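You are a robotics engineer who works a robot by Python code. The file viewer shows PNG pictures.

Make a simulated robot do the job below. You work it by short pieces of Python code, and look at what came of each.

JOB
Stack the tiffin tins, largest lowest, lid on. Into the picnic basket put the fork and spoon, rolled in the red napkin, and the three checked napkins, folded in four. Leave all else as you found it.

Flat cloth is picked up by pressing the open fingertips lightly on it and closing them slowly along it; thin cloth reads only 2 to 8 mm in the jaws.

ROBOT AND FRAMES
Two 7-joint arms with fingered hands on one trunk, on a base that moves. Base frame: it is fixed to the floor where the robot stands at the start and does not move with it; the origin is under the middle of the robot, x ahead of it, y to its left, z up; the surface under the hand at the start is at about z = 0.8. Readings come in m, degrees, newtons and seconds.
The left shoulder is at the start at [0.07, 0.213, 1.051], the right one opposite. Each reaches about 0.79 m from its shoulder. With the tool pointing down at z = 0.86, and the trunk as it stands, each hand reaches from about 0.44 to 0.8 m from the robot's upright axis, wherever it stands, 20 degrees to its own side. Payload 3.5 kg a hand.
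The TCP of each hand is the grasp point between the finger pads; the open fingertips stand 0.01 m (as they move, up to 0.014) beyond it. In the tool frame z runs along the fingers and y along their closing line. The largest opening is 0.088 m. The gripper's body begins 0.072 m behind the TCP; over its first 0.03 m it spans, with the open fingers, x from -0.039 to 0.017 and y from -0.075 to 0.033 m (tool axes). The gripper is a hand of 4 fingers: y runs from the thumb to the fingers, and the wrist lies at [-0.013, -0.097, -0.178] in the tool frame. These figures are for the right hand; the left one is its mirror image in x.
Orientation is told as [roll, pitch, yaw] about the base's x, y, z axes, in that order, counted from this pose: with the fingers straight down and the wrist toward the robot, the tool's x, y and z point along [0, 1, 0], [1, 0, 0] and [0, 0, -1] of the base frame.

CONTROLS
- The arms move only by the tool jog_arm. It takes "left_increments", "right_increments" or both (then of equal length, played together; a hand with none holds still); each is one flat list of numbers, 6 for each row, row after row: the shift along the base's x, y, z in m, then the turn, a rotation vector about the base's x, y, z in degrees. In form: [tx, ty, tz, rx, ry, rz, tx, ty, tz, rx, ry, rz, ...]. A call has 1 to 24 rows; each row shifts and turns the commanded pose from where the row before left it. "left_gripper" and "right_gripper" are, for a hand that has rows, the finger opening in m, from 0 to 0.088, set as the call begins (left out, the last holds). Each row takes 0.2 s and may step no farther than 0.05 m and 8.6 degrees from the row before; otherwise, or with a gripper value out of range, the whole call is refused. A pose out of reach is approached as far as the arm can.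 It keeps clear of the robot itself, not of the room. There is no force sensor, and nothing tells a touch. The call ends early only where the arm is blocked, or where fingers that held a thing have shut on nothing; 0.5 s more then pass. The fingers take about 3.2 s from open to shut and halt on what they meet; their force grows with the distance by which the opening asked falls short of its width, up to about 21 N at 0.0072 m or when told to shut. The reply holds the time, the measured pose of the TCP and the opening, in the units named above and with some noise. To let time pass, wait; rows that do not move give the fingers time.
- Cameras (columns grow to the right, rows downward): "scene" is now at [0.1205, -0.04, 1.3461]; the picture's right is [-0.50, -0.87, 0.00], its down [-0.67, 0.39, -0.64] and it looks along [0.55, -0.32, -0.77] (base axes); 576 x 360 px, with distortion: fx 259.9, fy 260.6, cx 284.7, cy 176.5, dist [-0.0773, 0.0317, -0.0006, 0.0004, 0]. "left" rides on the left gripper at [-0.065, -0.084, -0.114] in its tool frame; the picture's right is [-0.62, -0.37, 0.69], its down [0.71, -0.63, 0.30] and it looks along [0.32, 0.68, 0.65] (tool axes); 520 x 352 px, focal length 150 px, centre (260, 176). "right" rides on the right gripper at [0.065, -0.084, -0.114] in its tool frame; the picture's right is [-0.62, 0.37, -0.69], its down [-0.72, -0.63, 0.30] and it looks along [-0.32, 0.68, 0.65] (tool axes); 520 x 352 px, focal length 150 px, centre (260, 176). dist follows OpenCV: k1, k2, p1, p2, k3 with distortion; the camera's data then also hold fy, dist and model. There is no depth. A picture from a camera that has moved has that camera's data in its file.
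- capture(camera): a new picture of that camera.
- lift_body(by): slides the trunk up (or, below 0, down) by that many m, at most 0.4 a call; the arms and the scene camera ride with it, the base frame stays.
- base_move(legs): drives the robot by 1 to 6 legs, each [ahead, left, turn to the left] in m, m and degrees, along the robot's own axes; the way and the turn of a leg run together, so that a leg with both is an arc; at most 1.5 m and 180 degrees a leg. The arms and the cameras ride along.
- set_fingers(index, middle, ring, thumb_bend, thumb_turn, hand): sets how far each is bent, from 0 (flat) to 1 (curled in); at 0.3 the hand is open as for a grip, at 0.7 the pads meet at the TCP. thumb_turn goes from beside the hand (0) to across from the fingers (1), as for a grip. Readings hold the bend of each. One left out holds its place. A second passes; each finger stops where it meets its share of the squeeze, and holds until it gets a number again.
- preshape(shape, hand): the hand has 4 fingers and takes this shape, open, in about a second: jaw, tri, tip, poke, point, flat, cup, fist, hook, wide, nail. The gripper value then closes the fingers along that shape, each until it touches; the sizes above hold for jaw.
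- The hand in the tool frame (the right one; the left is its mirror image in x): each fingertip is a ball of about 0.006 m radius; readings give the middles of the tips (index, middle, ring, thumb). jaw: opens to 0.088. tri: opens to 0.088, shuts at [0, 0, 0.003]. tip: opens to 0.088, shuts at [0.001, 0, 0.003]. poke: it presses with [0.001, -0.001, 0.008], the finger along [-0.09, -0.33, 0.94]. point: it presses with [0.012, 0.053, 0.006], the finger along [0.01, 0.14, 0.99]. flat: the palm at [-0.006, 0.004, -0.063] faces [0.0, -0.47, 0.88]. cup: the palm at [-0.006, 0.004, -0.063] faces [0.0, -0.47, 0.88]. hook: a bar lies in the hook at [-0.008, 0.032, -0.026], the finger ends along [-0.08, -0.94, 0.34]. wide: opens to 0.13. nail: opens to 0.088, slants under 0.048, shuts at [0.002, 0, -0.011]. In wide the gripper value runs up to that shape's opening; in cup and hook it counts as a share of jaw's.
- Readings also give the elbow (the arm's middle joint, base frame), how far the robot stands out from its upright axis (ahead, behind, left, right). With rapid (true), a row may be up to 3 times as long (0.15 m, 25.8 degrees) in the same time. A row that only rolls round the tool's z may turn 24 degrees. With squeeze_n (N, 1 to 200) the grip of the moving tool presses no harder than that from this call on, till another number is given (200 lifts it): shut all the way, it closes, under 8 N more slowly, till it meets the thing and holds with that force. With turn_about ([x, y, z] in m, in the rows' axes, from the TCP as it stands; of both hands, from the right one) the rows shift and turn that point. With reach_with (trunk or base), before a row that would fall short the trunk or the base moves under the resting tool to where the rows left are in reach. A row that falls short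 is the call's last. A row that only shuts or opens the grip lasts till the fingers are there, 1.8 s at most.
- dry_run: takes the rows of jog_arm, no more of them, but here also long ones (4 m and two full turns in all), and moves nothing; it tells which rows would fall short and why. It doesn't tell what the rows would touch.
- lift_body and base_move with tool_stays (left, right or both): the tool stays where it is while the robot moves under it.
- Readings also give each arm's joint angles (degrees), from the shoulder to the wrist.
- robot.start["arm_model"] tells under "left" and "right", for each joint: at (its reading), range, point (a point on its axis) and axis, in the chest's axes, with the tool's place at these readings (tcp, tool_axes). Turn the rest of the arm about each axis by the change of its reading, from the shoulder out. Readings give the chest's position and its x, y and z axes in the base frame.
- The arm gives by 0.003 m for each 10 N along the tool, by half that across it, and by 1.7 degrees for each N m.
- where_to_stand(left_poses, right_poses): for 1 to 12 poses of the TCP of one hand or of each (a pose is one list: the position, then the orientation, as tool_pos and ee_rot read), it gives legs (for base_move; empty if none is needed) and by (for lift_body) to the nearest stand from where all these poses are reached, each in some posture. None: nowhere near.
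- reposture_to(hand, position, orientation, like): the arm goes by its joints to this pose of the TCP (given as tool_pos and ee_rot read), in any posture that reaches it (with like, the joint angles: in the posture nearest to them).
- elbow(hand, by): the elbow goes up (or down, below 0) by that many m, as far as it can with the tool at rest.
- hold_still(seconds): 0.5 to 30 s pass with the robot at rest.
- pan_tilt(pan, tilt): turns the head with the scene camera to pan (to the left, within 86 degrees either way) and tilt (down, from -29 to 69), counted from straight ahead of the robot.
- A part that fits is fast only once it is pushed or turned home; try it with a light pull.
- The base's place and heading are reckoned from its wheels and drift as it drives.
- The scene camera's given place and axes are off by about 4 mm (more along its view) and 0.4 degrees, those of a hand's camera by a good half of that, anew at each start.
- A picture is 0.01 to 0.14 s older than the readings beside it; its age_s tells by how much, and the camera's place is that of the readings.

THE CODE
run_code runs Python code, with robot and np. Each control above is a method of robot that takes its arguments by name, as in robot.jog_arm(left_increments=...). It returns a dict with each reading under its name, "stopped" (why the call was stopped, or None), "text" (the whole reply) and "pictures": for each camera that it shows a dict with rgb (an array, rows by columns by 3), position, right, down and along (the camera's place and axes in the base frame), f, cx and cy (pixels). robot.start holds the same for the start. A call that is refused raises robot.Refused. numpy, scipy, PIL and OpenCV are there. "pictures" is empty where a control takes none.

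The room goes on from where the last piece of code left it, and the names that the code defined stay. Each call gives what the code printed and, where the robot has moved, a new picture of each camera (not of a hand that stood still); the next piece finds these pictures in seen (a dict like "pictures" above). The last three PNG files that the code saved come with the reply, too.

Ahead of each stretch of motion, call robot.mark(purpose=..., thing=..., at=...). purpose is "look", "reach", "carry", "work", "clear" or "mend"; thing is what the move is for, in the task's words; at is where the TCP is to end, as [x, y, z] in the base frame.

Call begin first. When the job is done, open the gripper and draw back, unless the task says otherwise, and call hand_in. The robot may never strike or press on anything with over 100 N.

Request:
begin()

```text
The code runs in /workdir/runs/start0.
clock: 0.0
left_tool_pos: [0.515, 0.0534, 0.9636]
left_ee_rot: [0.3, 0.4, 0.3]
left_width: 0.0875
left_shape: jaw
left_bend: [0.3, 0.3, 0.3, 0.3, 0.97]
left_fingertips: [[-0.0052, 0.0499, 0.002], [0.0095, 0.0496, 0.0035], [0.0224, 0.0505, -0.0004], [-0.0005, -0.0504, 0.0011]]
left_joint angles: [154.5, -0.5, 35.2, 108.2, 31.7, -12.6, 11.1]
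left_elbow: [0.2178, 0.1941, 1.3069]
right_tool_pos: [0.4148, -0.3792, 1.0436]
right_ee_rot: [0.0, 0.0, 0.4]
right_width: 0.0875
right_shape: jaw
right_bend: [0.3, 0.3, 0.3, 0.3, 0.97]
right_fingertips: [[0.0054, 0.049, 0.0017], [-0.0094, 0.0502, 0.0032], [-0.0232, 0.0496, 0.0002], [-0.0002, -0.0498, 0.0012]]
right_joint angles: [154.4, -12.8, -71.9, 115.3, -68.3, -19.1, -12.3]
right_elbow: [0.2049, -0.175, 1.3122]
trunk travel left (down, up): [-0.614, 0.226]
robot x, y, heading: [0.003, -0.0012, -0.0]
stands out: [0.58, 0.26, 0.28, 0.44]
chest position: [0.0026, -0.0008, 1.0504]
chest axes: [[1.0, 0.0, -0.0026], [0.0, 1.0, 0.0008], [0.0026, -0.0008, 1.0]]
head pan, tilt: [-30.1, 50.2]
at 0 s; pictures: scene, right, left
```

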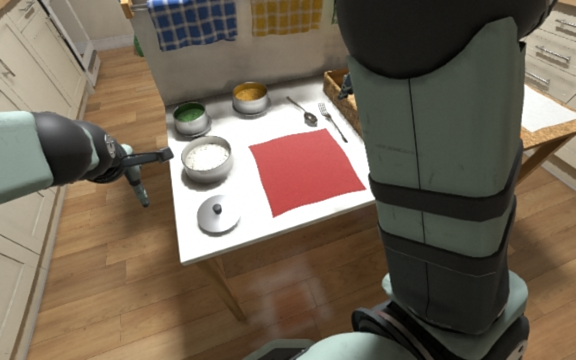

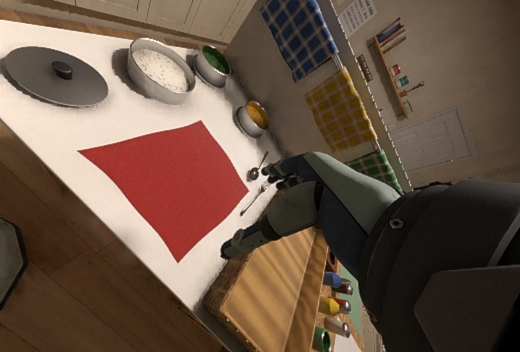

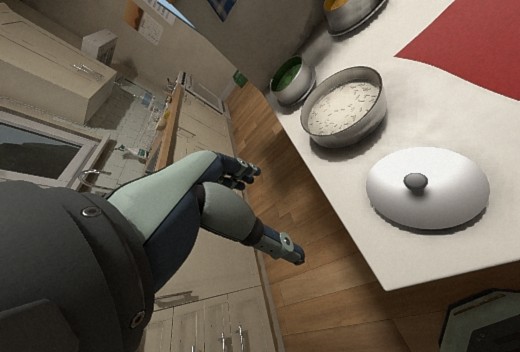

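```python
import numpy as np, cv2, json, os
from PIL import Image
print(robot.start.keys())
for k,v in robot.start.items():
    if k not in('pictures','text'): print(k, v)
for k,p in robot.start['pictures'].items():
    print(k,{a:(b if a!='rgb' else b.shape) for a,b in p.items()})
def save(p,name,s=3,box=None):
    im=p['rgb'] if isinstance(p,dict) else p
    if box is not None:
        im=im[box[1]:box[3],box[0]:box[2]]
    im=cv2.resize(np.ascontiguousarray(im),None,fx=s,fy=s,interpolation=cv2.INTER_CUBIC)
    Image.fromarray(im).save(name)
P0=robot.start['pictures']
save(P0['scene'],'a.png',3); save(P0['right'],'b.png',3); save(P0['left'],'c.png',3)
print([m for m in dir(robot) if not m.startswith('_')])
```

```text
dict_keys(['stopped', 'text', 'clock', 'left_tool_pos', 'left_ee_rot', 'left_width', 'left_shape', 'left_bend', 'left_fingertips', 'left_joint angles', 'left_elbow', 'right_tool_pos', 'right_ee_rot', 'right_width', 'right_shape', 'right_bend', 'right_fingertips', 'right_joint angles', 'right_elbow', 'trunk travel left (down, up)', 'robot x, y, heading', 'stands out', 'chest position', 'chest axes', 'head pan, tilt', 'pictures', 'arm_model'])
stopped None
clock 0.0
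left_tool_pos [0.515, 0.0534, 0.9636]
left_ee_rot [0.3, 0.4, 0.3]
left_width 0.0875
left_shape jaw
left_bend [0.3, 0.3, 0.3, 0.3, 0.97]
left_fingertips [[-0.0052, 0.0499, 0.002], [0.0095, 0.0496, 0.0035], [0.0224, 0.0505, -0.0004], [-0.0005, -0.0504, 0.0011]]
left_joint angles [154.5, -0.5, 35.2, 108.2, 31.7, -12.6, 11.1]
left_elbow [0.2178, 0.1941, 1.3069]
right_tool_pos [0.4148, -0.3792, 1.0436]
right_ee_rot [0.0, 0.0, 0.4]
right_width 0.0875
right_shape jaw
right_bend [0.3, 0.3, 0.3, 0.3, 0.97]
right_fingertips [[0.0054, 0.049, 0.0017], [-0.0094, 0.0502, 0.0032], [-0.0232, 0.0496, 0.0002], [-0.0002, -0.0498, 0.0012]]
right_joint angles [154.4, -12.8, -71.9, 115.3, -68.3, -19.1, -12.3]
right_elbow [0.2049, -0.175, 1.3122]
trunk travel left (down, up) [-0.614, 0.226]
robot x, y, heading [0.003, -0.0012, -0.0]
stands out [0.58, 0.26, 0.28, 0.44]
chest position [0.0026, -0.0008, 1.0504]
chest axes [[1.0, 0.0, -0.0026], [0.0, 1.0, 0.0008], [0.0026, -0.0008, 1.0]]
head pan, tilt [-30.1, 50.2]
arm_model {'left': {'at': [154.49, -0.46, 35.2, 108.18, 31.71, -12.6, 11.05], 'range': [[-66.0, 170.0], [-23.0, 147.0], [-147.0, 147.0], [2.0, 144.0], [-84.0, 84.0], [-115.0, 115.0], [-172.0, 172.0]], 'point': [[0.0673, 0.1462, 0.0002], [0.0673, 0.2137, 0.0002], [0.1052, 0.2131, 0.0802], [0.2149, 0.1949, 0.2566], [0.3588, 0.0686, 0.1413], [0.4135, 0.066, 0.0941], [0.4465, 0.0664, 0.0501]], 'axis': [[0.0, -1.0, 0.0008], [-0.9037, 0.0003, 0.4283], [-0.4282, 0.0073, -0.9036], [0.5237, 0.8169, -0.2416], [0.6367, -0.1869, 0.7482], [-0.1481, -0.9818, -0.1192], [-0.5997, -0.0067, 0.8002]], 'slides': [False, False, False, False, False, False, False], 'tcp': [0.51, 0.0547, -0.084], 'tool_axes': [[-0.0054, 1.0, 0.0044], [1.0, 0.0054, -0.0026], [-0.0027, 0.0043, -1.0]]}, 'right': {'at': [154.42,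 -12.75, -71.9, 115.28, -68.25, -19.13, -12.31], 'range': [[-66.0, 170.0], [-23.0, 147.0], [-147.0, 147.0], [2.0, 144.0], [-84.0, 84.0], [-115.0, 115.0], [-172.0, 172.0]], 'point': [[0.0673, -0.1446, 0.0004], [0.0673, -0.2121, 0.0005], [0.1044, -0.1925, 0.0785], [0.2016, -0.1735, 0.262], [0.2518, -0.3859, 0.2138], [0.3116, -0.3906, 0.1735], [0.345, -0.3904, 0.1298]], 'axis': [[0.0, -1.0, 0.0008], [0.9031, -0.0003, -0.4294], [0.4188, 0.2214, 0.8807], [0.829, 0.3027, -0.4703], [-0.537, 0.1956, -0.8206], [-0.1619, -0.9786, -0.1273], [0.6062, 0.0031, -0.7953]], 'slides': [False, False, False, False, False, False, False], 'tcp': [0.4094, -0.3776, -0.0038], 'tool_axes': [[-0.0078, 1.0, -0.002], [1.0, 0.0078, 0.0055], [0.0055, -0.0019, -1.0]]}}
scene {'position': array([ 0.1205, -0.04  ,  1.3461]), 'right': array([-5.017e-01, -8.651e-01,  6.000e-04]), 'down': array([-0.6666,  0.3861, -0.6376]), 'along': array([ 0.5513, -0.3203, -0.7703]), 'f': 259.9, 'cx': 284.7, 'cy': 176.5, 'fy': 260.6, 'dist': array([-0.0773,  0.0317, -0.0006,  0.0004,  0.    ]), 'model': 'radial', 'age_s': 0.042, 'rgb': (360, 576, 3)}
right {'position': array([ 0.3299, -0.3148,  1.1588]), 'right': array([ 0.3737, -0.6155,  0.6939]), 'down': array([-0.6244, -0.7201, -0.3025]), 'along': array([ 0.6859, -0.3202, -0.6534]), 'f': 150.2, 'cx': 260.0, 'cy': 176.0, 'age_s': 0.02, 'rgb': (352, 520, 3)}
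left {'position': array([ 0.4324, -0.0131,  1.0772]), 'right': array([-0.3708, -0.6193, -0.6921]), 'down': array([-0.6366,  0.7121, -0.296 ]), 'along': array([ 0.6761,  0.3309, -0.6583]), 'f': 150.2, 'cx': 260.0, 'cy': 176.0, 'age_s': 0.027, 'rgb': (352, 520, 3)}
['Refused', 'start']
at 0 s; pictures: a.png, b.png, c.png
```

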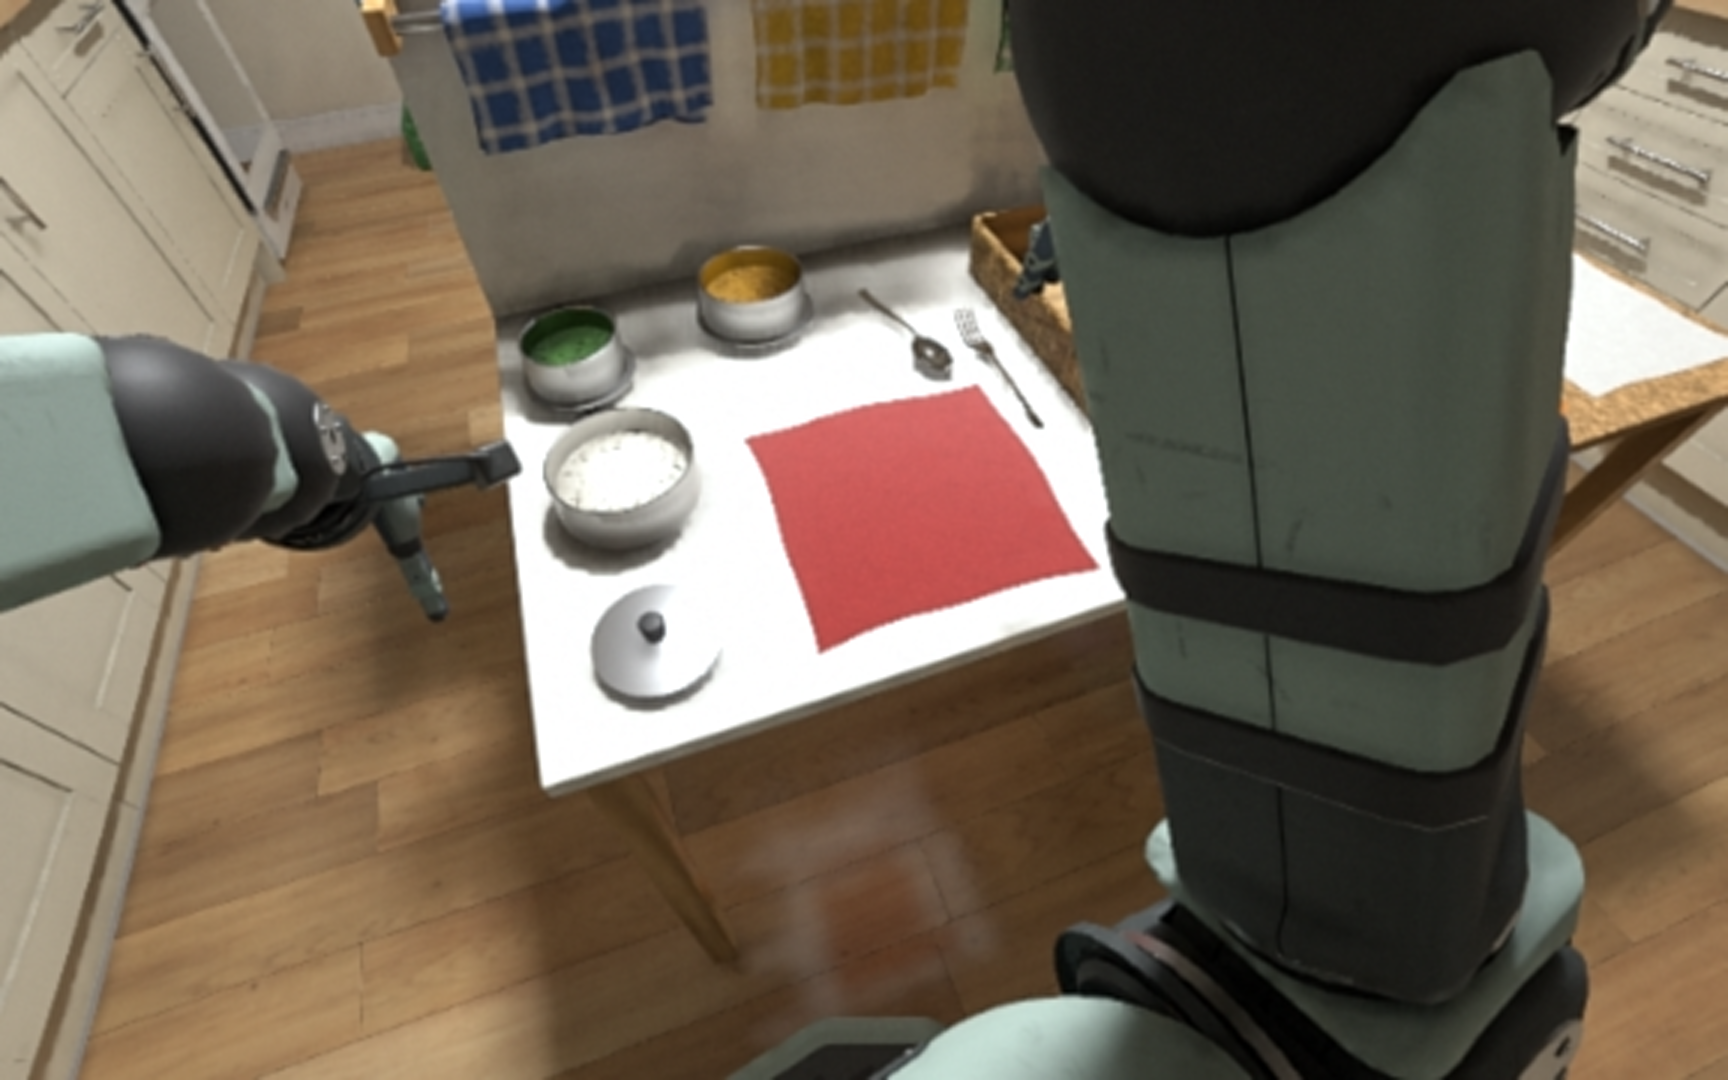

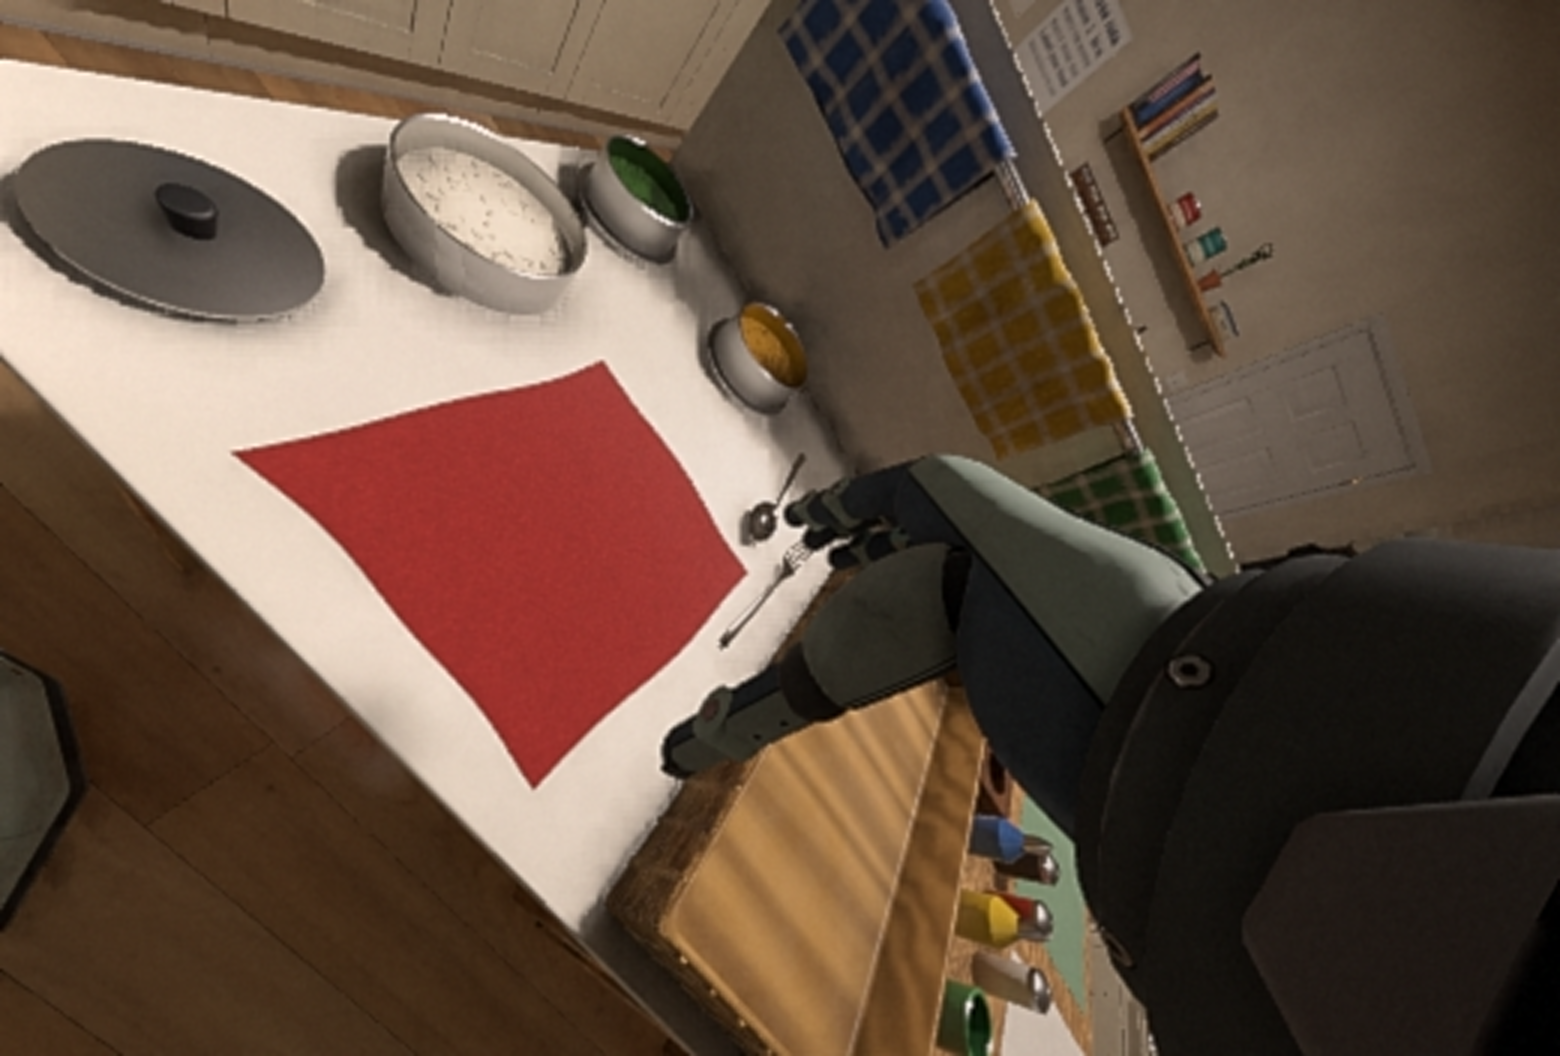

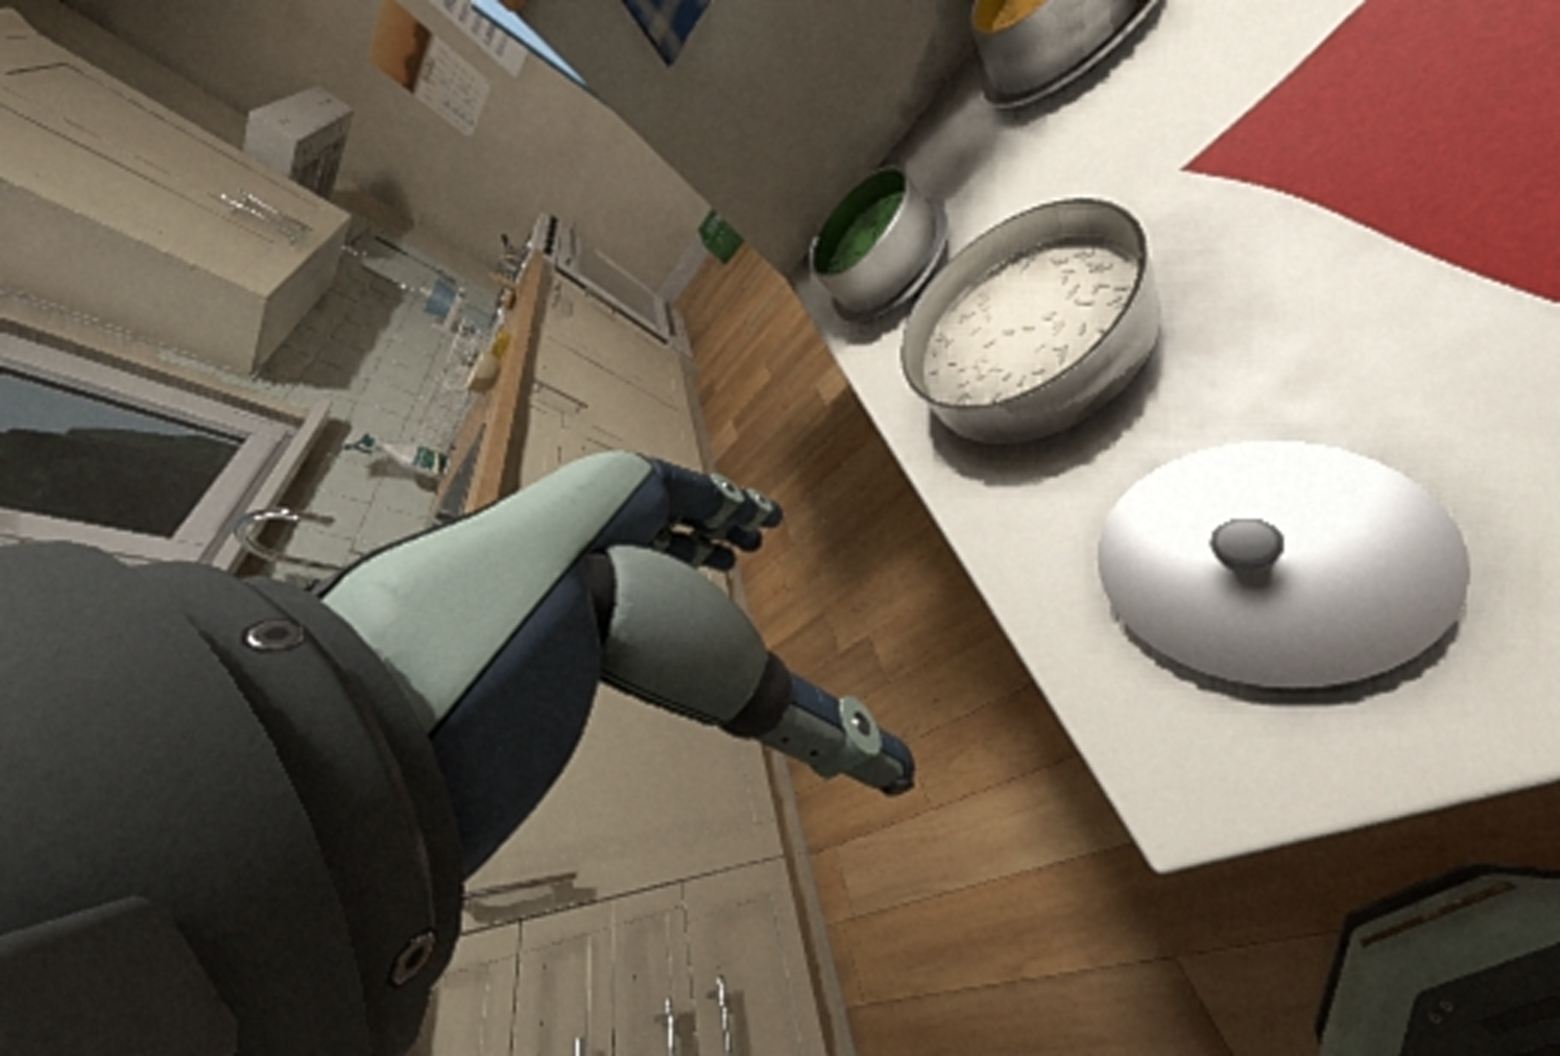

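```python
from scipy.spatial.transform import Rotation as Rot
from scipy.optimize import least_squares
np.set_printoptions(precision=4,suppress=True,linewidth=160)
def KD(p):
    K=np.array([[p['f'],0,p['cx']],[0,p.get('fy',p['f']),p['cy']],[0,0,1.]])
    return K,np.array(p.get('dist',np.zeros(5)),float)
def Rc(p): return np.array([p['right'],p['down'],p['along']],float)
def ray(p,uv):
    K,D=KD(p)
    n=cv2.undistortPointsIter(np.array([[uv]],float),K,D,None,None,(3,50,1e-9))[0,0]
    d=Rc(p).T@np.array([n[0],n[1],1.]); return np.array(p['position'],float),d/np.linalg.norm(d)
def proj(p,X):
    X=np.atleast_2d(np.array(X,float)); K,D=KD(p)
    c=(X-p['position'])@Rc(p).T
    uv,_=cv2.projectPoints(c,np.zeros(3),np.zeros(3),K,D)
    uv=uv[:,0]; uv[c[:,2]<=0.005]=np.nan
    return uv
def onz(p,uv,z):
    o,d=ray(p,uv); return o+d*(z-o[2])/d[2]
def onx(p,uv,x):
    o,d=ray(p,uv); return o+d*(x-o[0])/d[0]
def tri(*obs):
    A=np.zeros((3,3));b=np.zeros(3);L=[]
    for p,uv in obs:
        o,d=ray(p,uv);M=np.eye(3)-np.outer(d,d);A+=M;b+=M@o;L.append((o,M))
    X=np.linalg.solve(A,b); return X,[round(float(np.linalg.norm(M@(X-o))),4) for o,M in L]
def u3(x,y,s=3,box=(0,0)): return ((x+.5)/s-.5+box[0],(y+.5)/s-.5+box[1])
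S,Rr,L=P0['scene'],P0['right'],P0['left']
print('nap FL',tri((S,u3(749,439)),(Rr,u3(603,361)),(L,u3(1182,169))))
print('nap NL',tri((S,u3(820,653)),(Rr,u3(233,453))))
print('nap FR',tri((S,u3(978,385)),(Rr,u3(747,573))))
print('nap NR',tri((S,u3(1098,567)),(Rr,u3(535,790))))
print('tab NL',tri((S,u3(544,789)),(L,u3(1157,872))))
print('knob top',tri((S,u3(652,622)),(Rr,u3(187,200)),(L,u3(1246,542))))
print('fork end',tri((S,u3(1040,426)),(Rr,u3(723,646))))
print('spoon end',tri((S,u3(863,291)),(Rr,u3(803,456))))
print('blue BL',tri((S,u3(487,154)),(Rr,u3(779,29)),(L,u3(669,66))))
print('blue BR',tri((S,u3(708,122)),(Rr,u3(886,248))))
print('yel BL',tri((S,u3(759,108)),(Rr,u3(914,285))))
print('yel BR',tri((S,u3(957,86)),(Rr,u3(1000,456))))
print('green BL',tri((S,u3(997,71)),(Rr,u3(1030,492))))
print('tab FL',tri((S,u3(497,320)),(L,u3(793,285))))
for n,uv in dict(bask_FL_bot=(972,272),tabfront=(1120,600),wallR=(970,228)).items(): print(n,onz(S,u3(*uv),0.8))
for n,uv in dict(bNL=(610,900),bN=(700,1000),tabNR=(580,935)).items(): print(n,onz(Rr,u3(*uv),0.8))
```

```text
nap FL (array([ 0.6686, -0.2313,  0.7972]), [0.004, 0.0028, 0.0051])
nap NL (array([ 0.4138, -0.1784,  0.8008]), [0.0006, 0.0006])
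nap FR (array([ 0.6175, -0.4808,  0.804 ]), [0.0003, 0.0003])
nap NR (array([ 0.3668, -0.4329,  0.7999]), [0.0017, 0.0017])
tab NL (array([0.4105, 0.0505, 0.8082]), [0.0019, 0.0019])
knob top (array([ 0.4851, -0.0673,  0.8324]), [0.0027, 0.0024, 0.0049])
fork end (array([ 0.5384, -0.503 ,  0.798 ]), [0.0005, 0.0005])
spoon end (array([ 0.8197, -0.4569,  0.8122]), [0.0003, 0.0003])
blue BL (array([ 0.9396, -0.1029,  1.0149]), [0.0032, 0.0023, 0.0032])
blue BR (array([ 0.9085, -0.3221,  1.0081]), [0.0002, 0.0002])
yel BL (array([ 0.8844, -0.3698,  1.0201]), [0.0006, 0.0006])
yel BR (array([ 0.8228, -0.5712,  1.0236]), [0.001, 0.001])
green BL (array([ 0.8333, -0.634 ,  1.0269]), [0.0018, 0.0018])
tab FL (array([ 1.1659, -0.0635,  0.7033]), [0.0014, 0.0014])
bask_FL_bot [ 0.8041 -0.6082  0.8   ]
tabfront [ 0.3314 -0.4243  0.8   ]
wallR [ 0.8942 -0.6699  0.8   ]
bNL [ 0.3391 -0.5239  0.8   ]
bN [ 0.3188 -0.6303  0.8   ]
tabNR [ 0.3173 -0.5165  0.8   ]
at 0 s; pictures: none, as the robot has not moved
```

```python
robot.mark(purpose="look",thing="the three checked napkins on the rail",at=[0.4148,-0.3792,1.0436])
r=robot.pan_tilt(pan=-15,tilt=25)
print(r['text'])
S1=r['pictures']['scene'] if r['pictures'] else robot.capture(camera='scene')['pictures']['scene']
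save(S1,'a.png',3)
```

```text
clock: 1.3
left_tool_pos: [0.5151, 0.0532, 0.9639]
left_ee_rot: [0.4, 0.5, 0.3]
left_width: 0.0875
left_shape: jaw
left_bend: [0.3, 0.3, 0.3, 0.3, 0.97]
left_fingertips: [[-0.0052, 0.0499, 0.002], [0.0095, 0.0496, 0.0035], [0.0224, 0.0505, -0.0004], [-0.0005, -0.0504, 0.0011]]
left_joint angles: [154.5, -0.5, 35.2, 108.0, 31.7, -12.8, 11.0]
left_elbow: [0.2182, 0.1929, 1.307]
right_tool_pos: [0.415, -0.3795, 1.0437]
right_ee_rot: [0.0, 0.0, 0.4]
right_width: 0.0878
right_shape: jaw
right_bend: [0.3, 0.3, 0.3, 0.3, 0.97]
right_fingertips: [[0.0054, 0.049, 0.0017], [-0.0094, 0.0502, 0.0032], [-0.0232, 0.0496, 0.0002], [-0.0002, -0.0498, 0.0012]]
right_joint angles: [154.4, -12.6, -71.9, 115.1, -68.3, -19.2, -12.2]
right_elbow: [0.2049, -0.175, 1.3122]
trunk travel left (down, up): [-0.614, 0.226]
robot x, y, heading: [0.003, -0.0012, -0.0]
stands out: [0.58, 0.26, 0.28, 0.44]
chest position: [0.0026, -0.0008, 1.0504]
chest axes: [[1.0, 0.0, -0.0026], [0.0, 1.0, 0.0008], [0.0026, -0.0008, 1.0]]
head pan, tilt: [-15.1, 25.0]
at 1 s; pictures: scene, a.png
```

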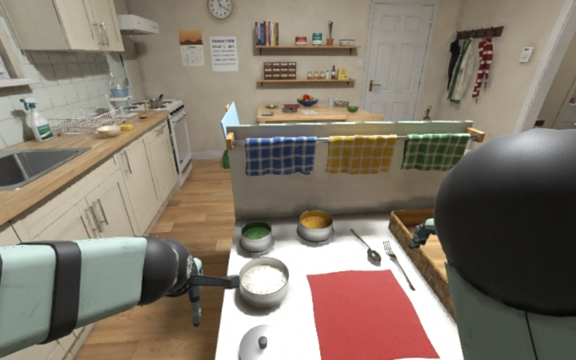

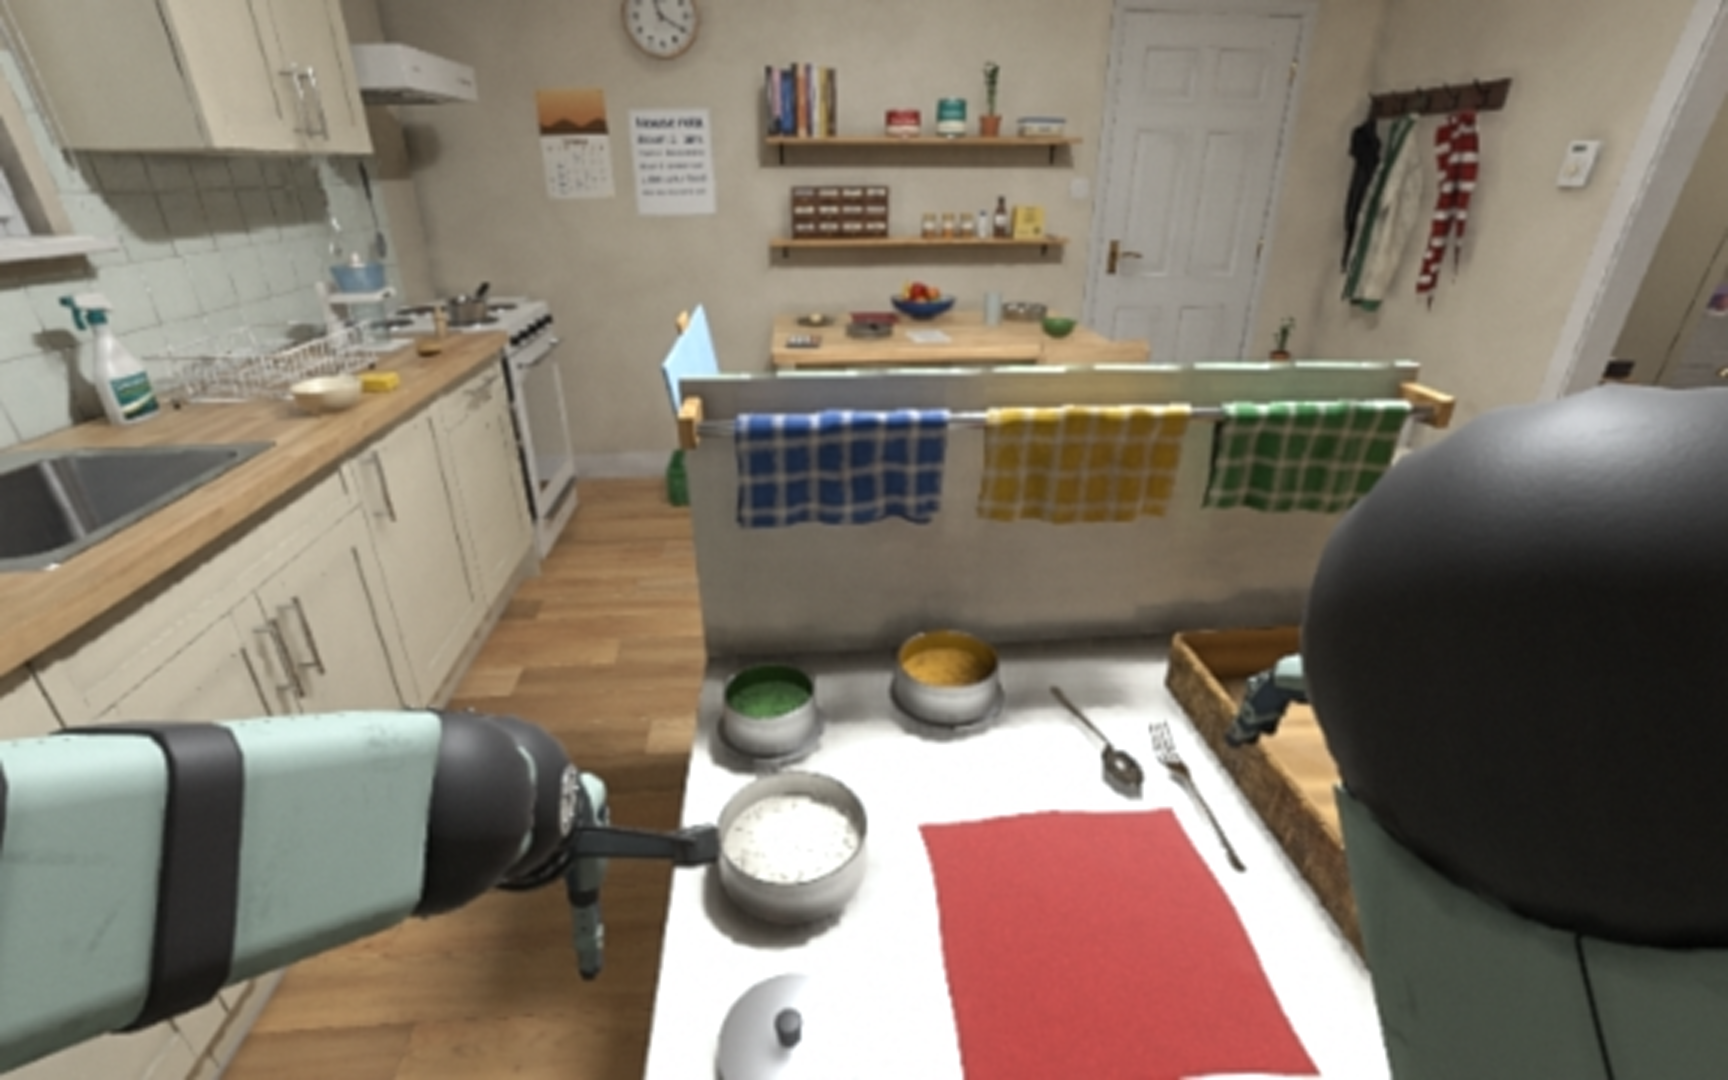

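```python
def plan(p,z,xr,yr,res=0.001,name=None,grid=0.05,ang=0,org=(0,0)):
    # top view: up=+x, left=+y (in frame turned by ang about org)
    xs=np.arange(xr[1],xr[0],-res); ys=np.arange(yr[1],yr[0],-res)
    X,Y=np.meshgrid(xs,ys,indexing='ij')
    c,s=np.cos(np.radians(ang)),np.sin(np.radians(ang))
    Pw=np.stack([org[0]+c*X-s*Y,org[1]+s*X+c*Y,np.full_like(X,z)],-1).reshape(-1,3)
    K,D=KD(p); cc=(Pw-p['position'])@Rc(p).T
    zz=np.maximum(cc[:,2],1e-4); x=cc[:,0]/zz;y=cc[:,1]/zz; r2=x*x+y*y
    f=1+D[0]*r2+D[1]*r2*r2
    xd=x*f+2*D[2]*x*y+D[3]*(r2+2*x*x); yd=y*f+D[2]*(r2+2*y*y)+2*D[3]*x*y
    u=(K[0,0]*xd+K[0,2]).clip(-50,2000);v=(K[1,1]*yd+K[1,2]).clip(-50,2000)
    im=cv2.remap(p['rgb'],u.reshape(X.shape).astype('f4'),v.reshape(X.shape).astype('f4'),cv2.INTER_CUBIC)
    im=np.ascontiguousarray(im)
    if grid:
        ov=im.copy()
        for gx in np.arange(np.ceil(xr[0]/grid)*grid,xr[1],grid):
            i=int(round((xr[1]-gx)/res)); cv2.line(ov,(0,i),(im.shape[1],i),(0,200,255),1); cv2.putText(im,'%.2f'%gx,(2,i-2),0,0.4,(0,0,255),1); cv2.putText(ov,'%.2f'%gx,(2,i-2),0,0.4,(0,0,255),1)
        for gy in np.arange(np.ceil(yr[0]/grid)*grid,yr[1],grid):
            j=int(round((yr[1]-gy)/res)); cv2.line(ov,(j,0),(j,im.shape[0]),(0,200,255),1); cv2.putText(im,'%.2f'%gy,(j+2,12),0,0.4,(0,0,255),1);cv2.putText(ov,'%.2f'%gy,(j+2,12),0,0.4,(0,0,255),1)
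        im=cv2.addWeighted(im,0.65,ov,0.35,0)
    if name: Image.fromarray(im).save(name)
    return im
plan(S,0.8,(0.25,1.05),(-0.95,0.15),0.0008,'a.png')
plan(Rr,0.8,(0.25,1.05),(-0.95,0.15),0.0008,'b.png')
save(S,'c.png',8,(160,70,290,245))
print(S1['position'])
```

```text
[ 0.1436 -0.0253  1.3843]
at 1 s; pictures: a.png, b.png, c.png
```

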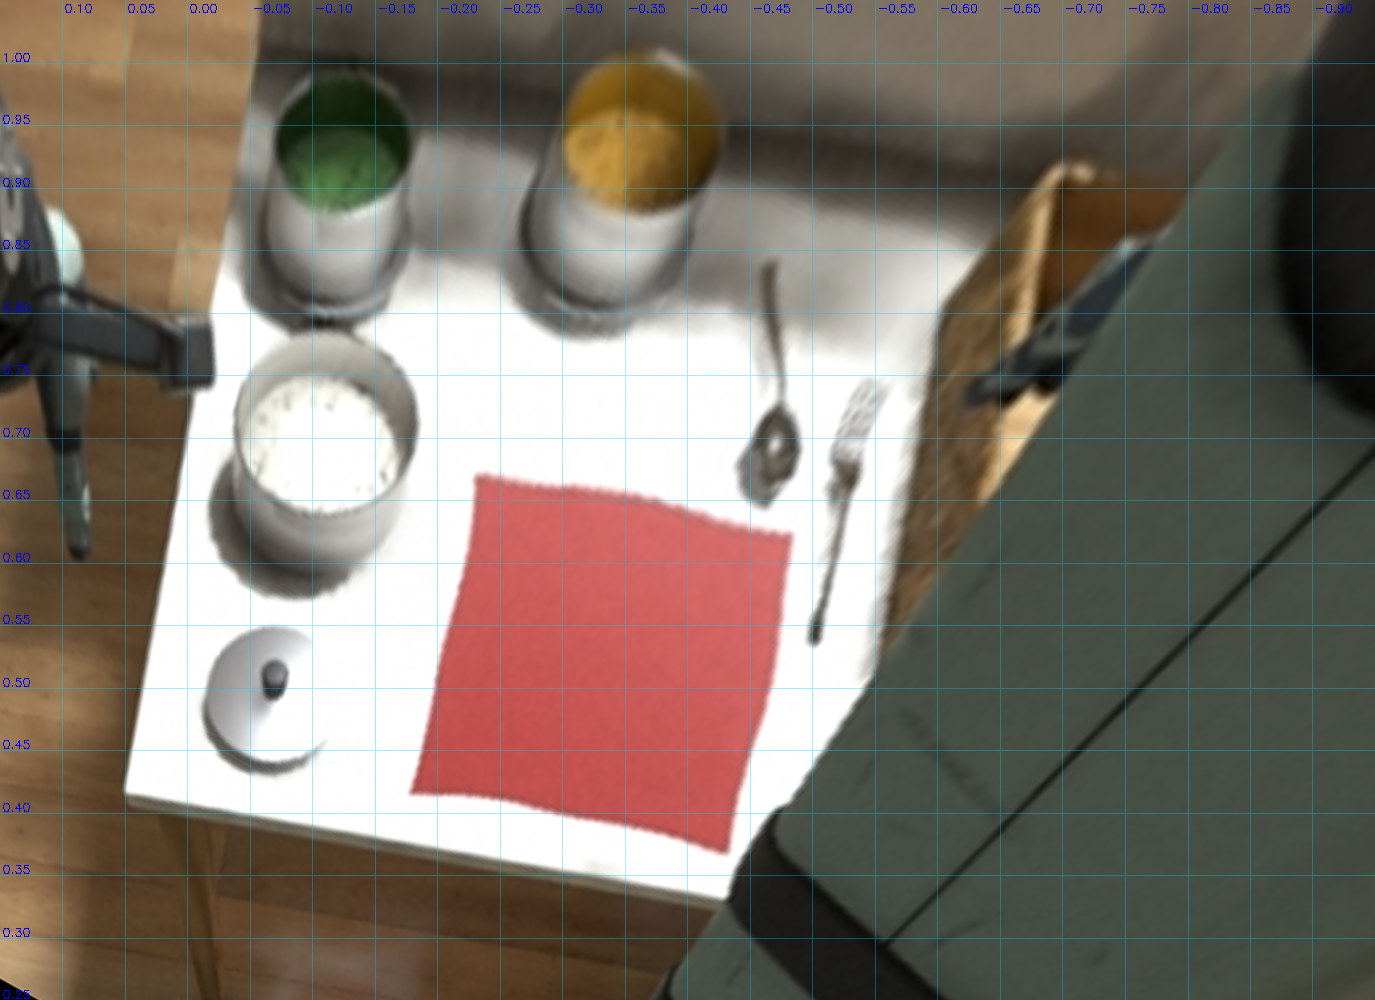

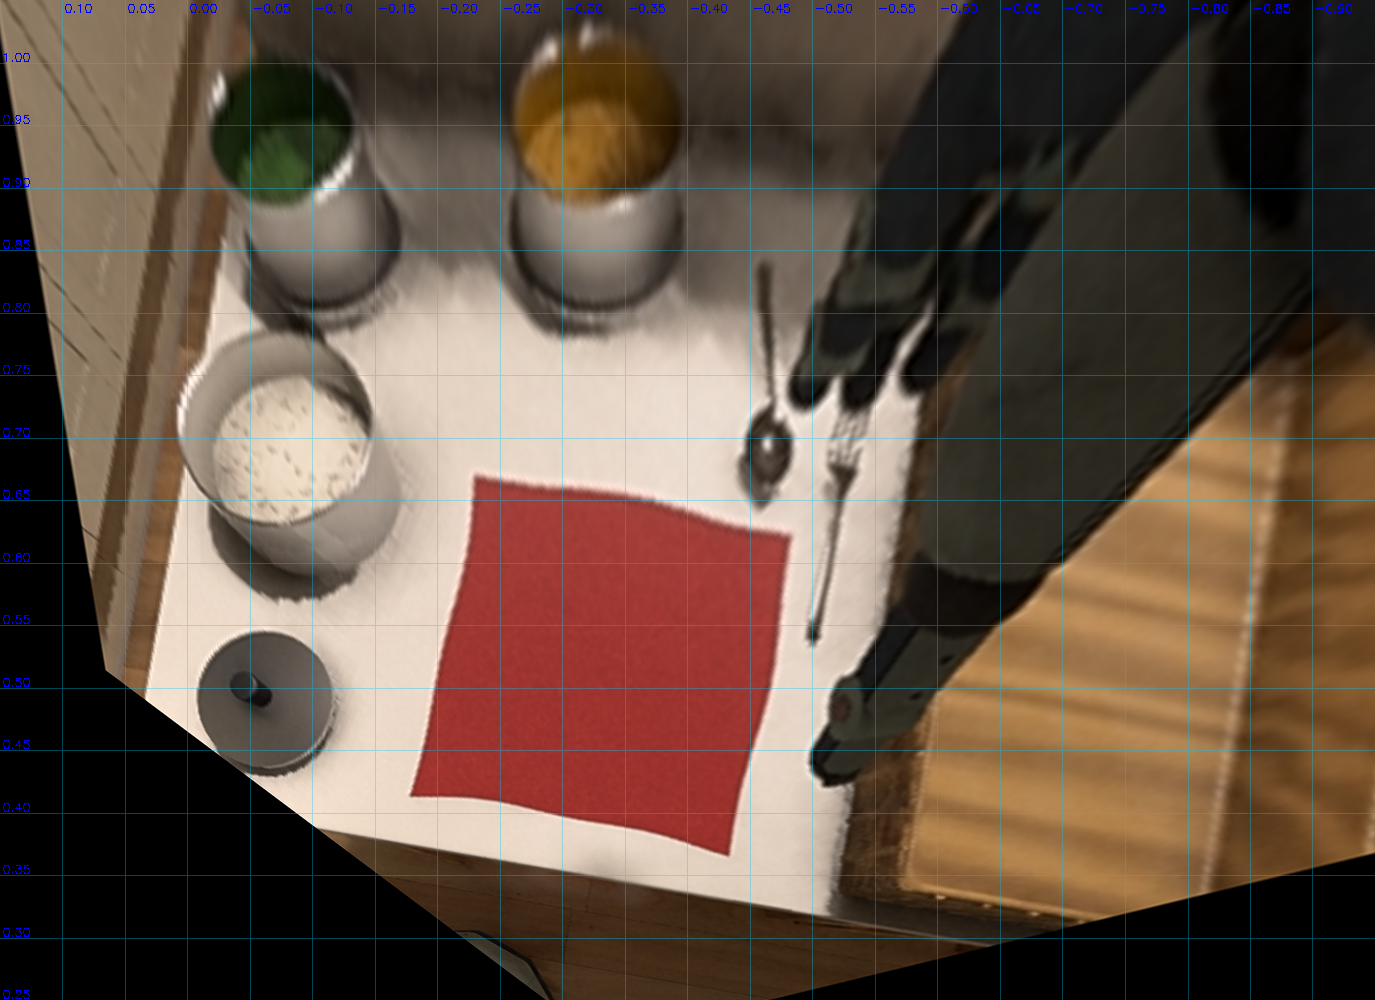

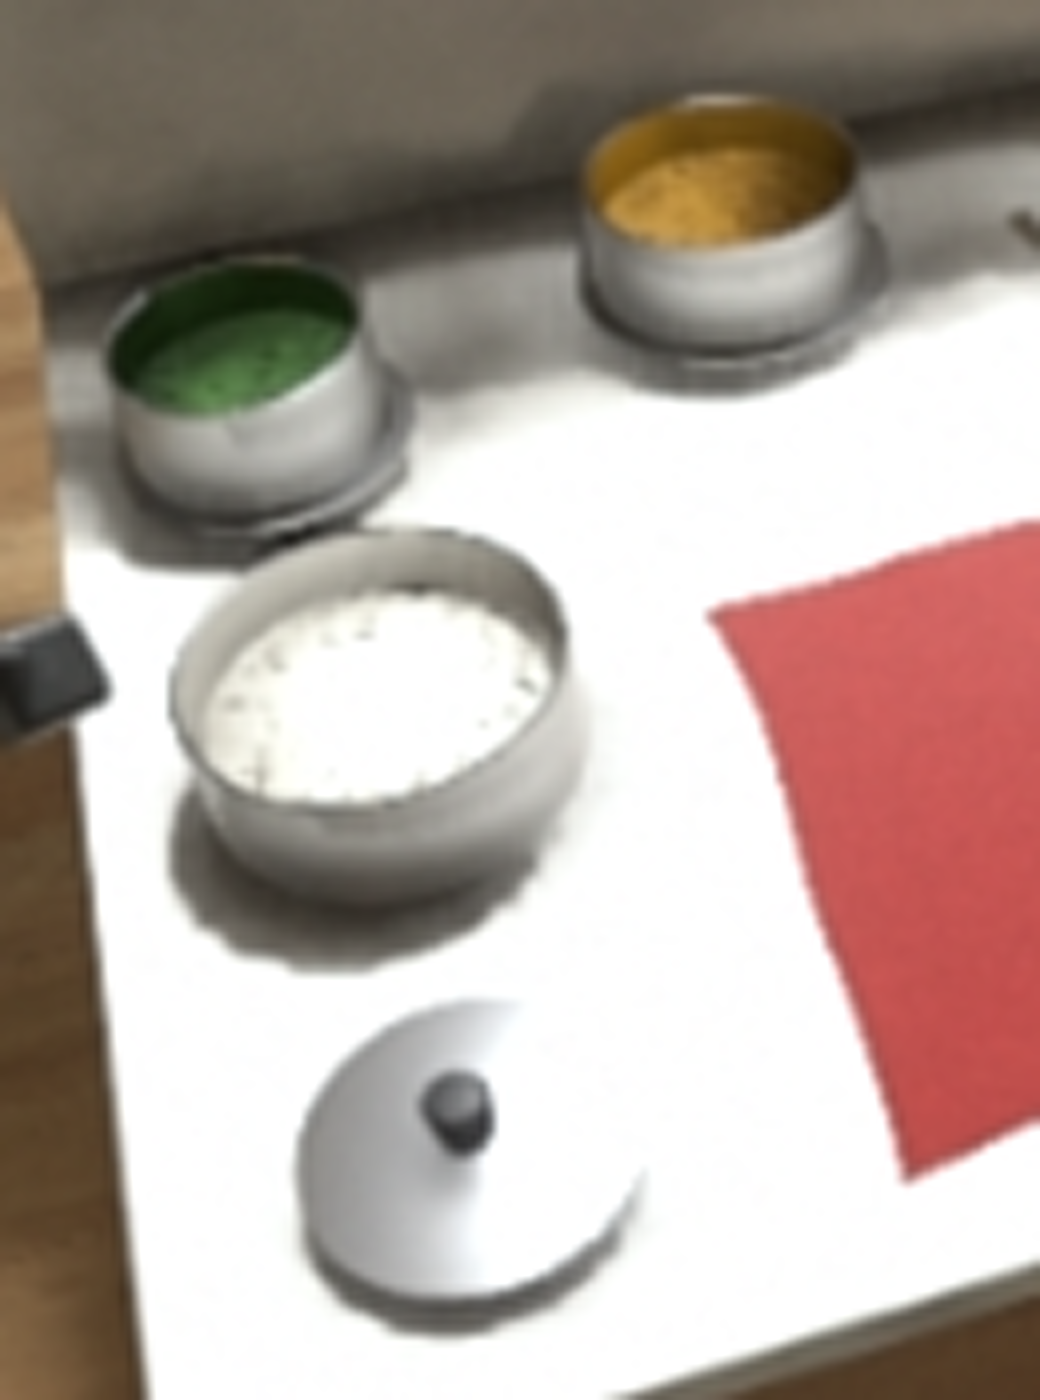

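```python
save(Rr,'a.png',8,(105,25,280,145))
save(L,'b.png',8,(260,0,400,160))
save(S1,'c.png',8,(225,200,350,320))
```

```text
at 1 s; pictures: a.png, b.png, c.png
```

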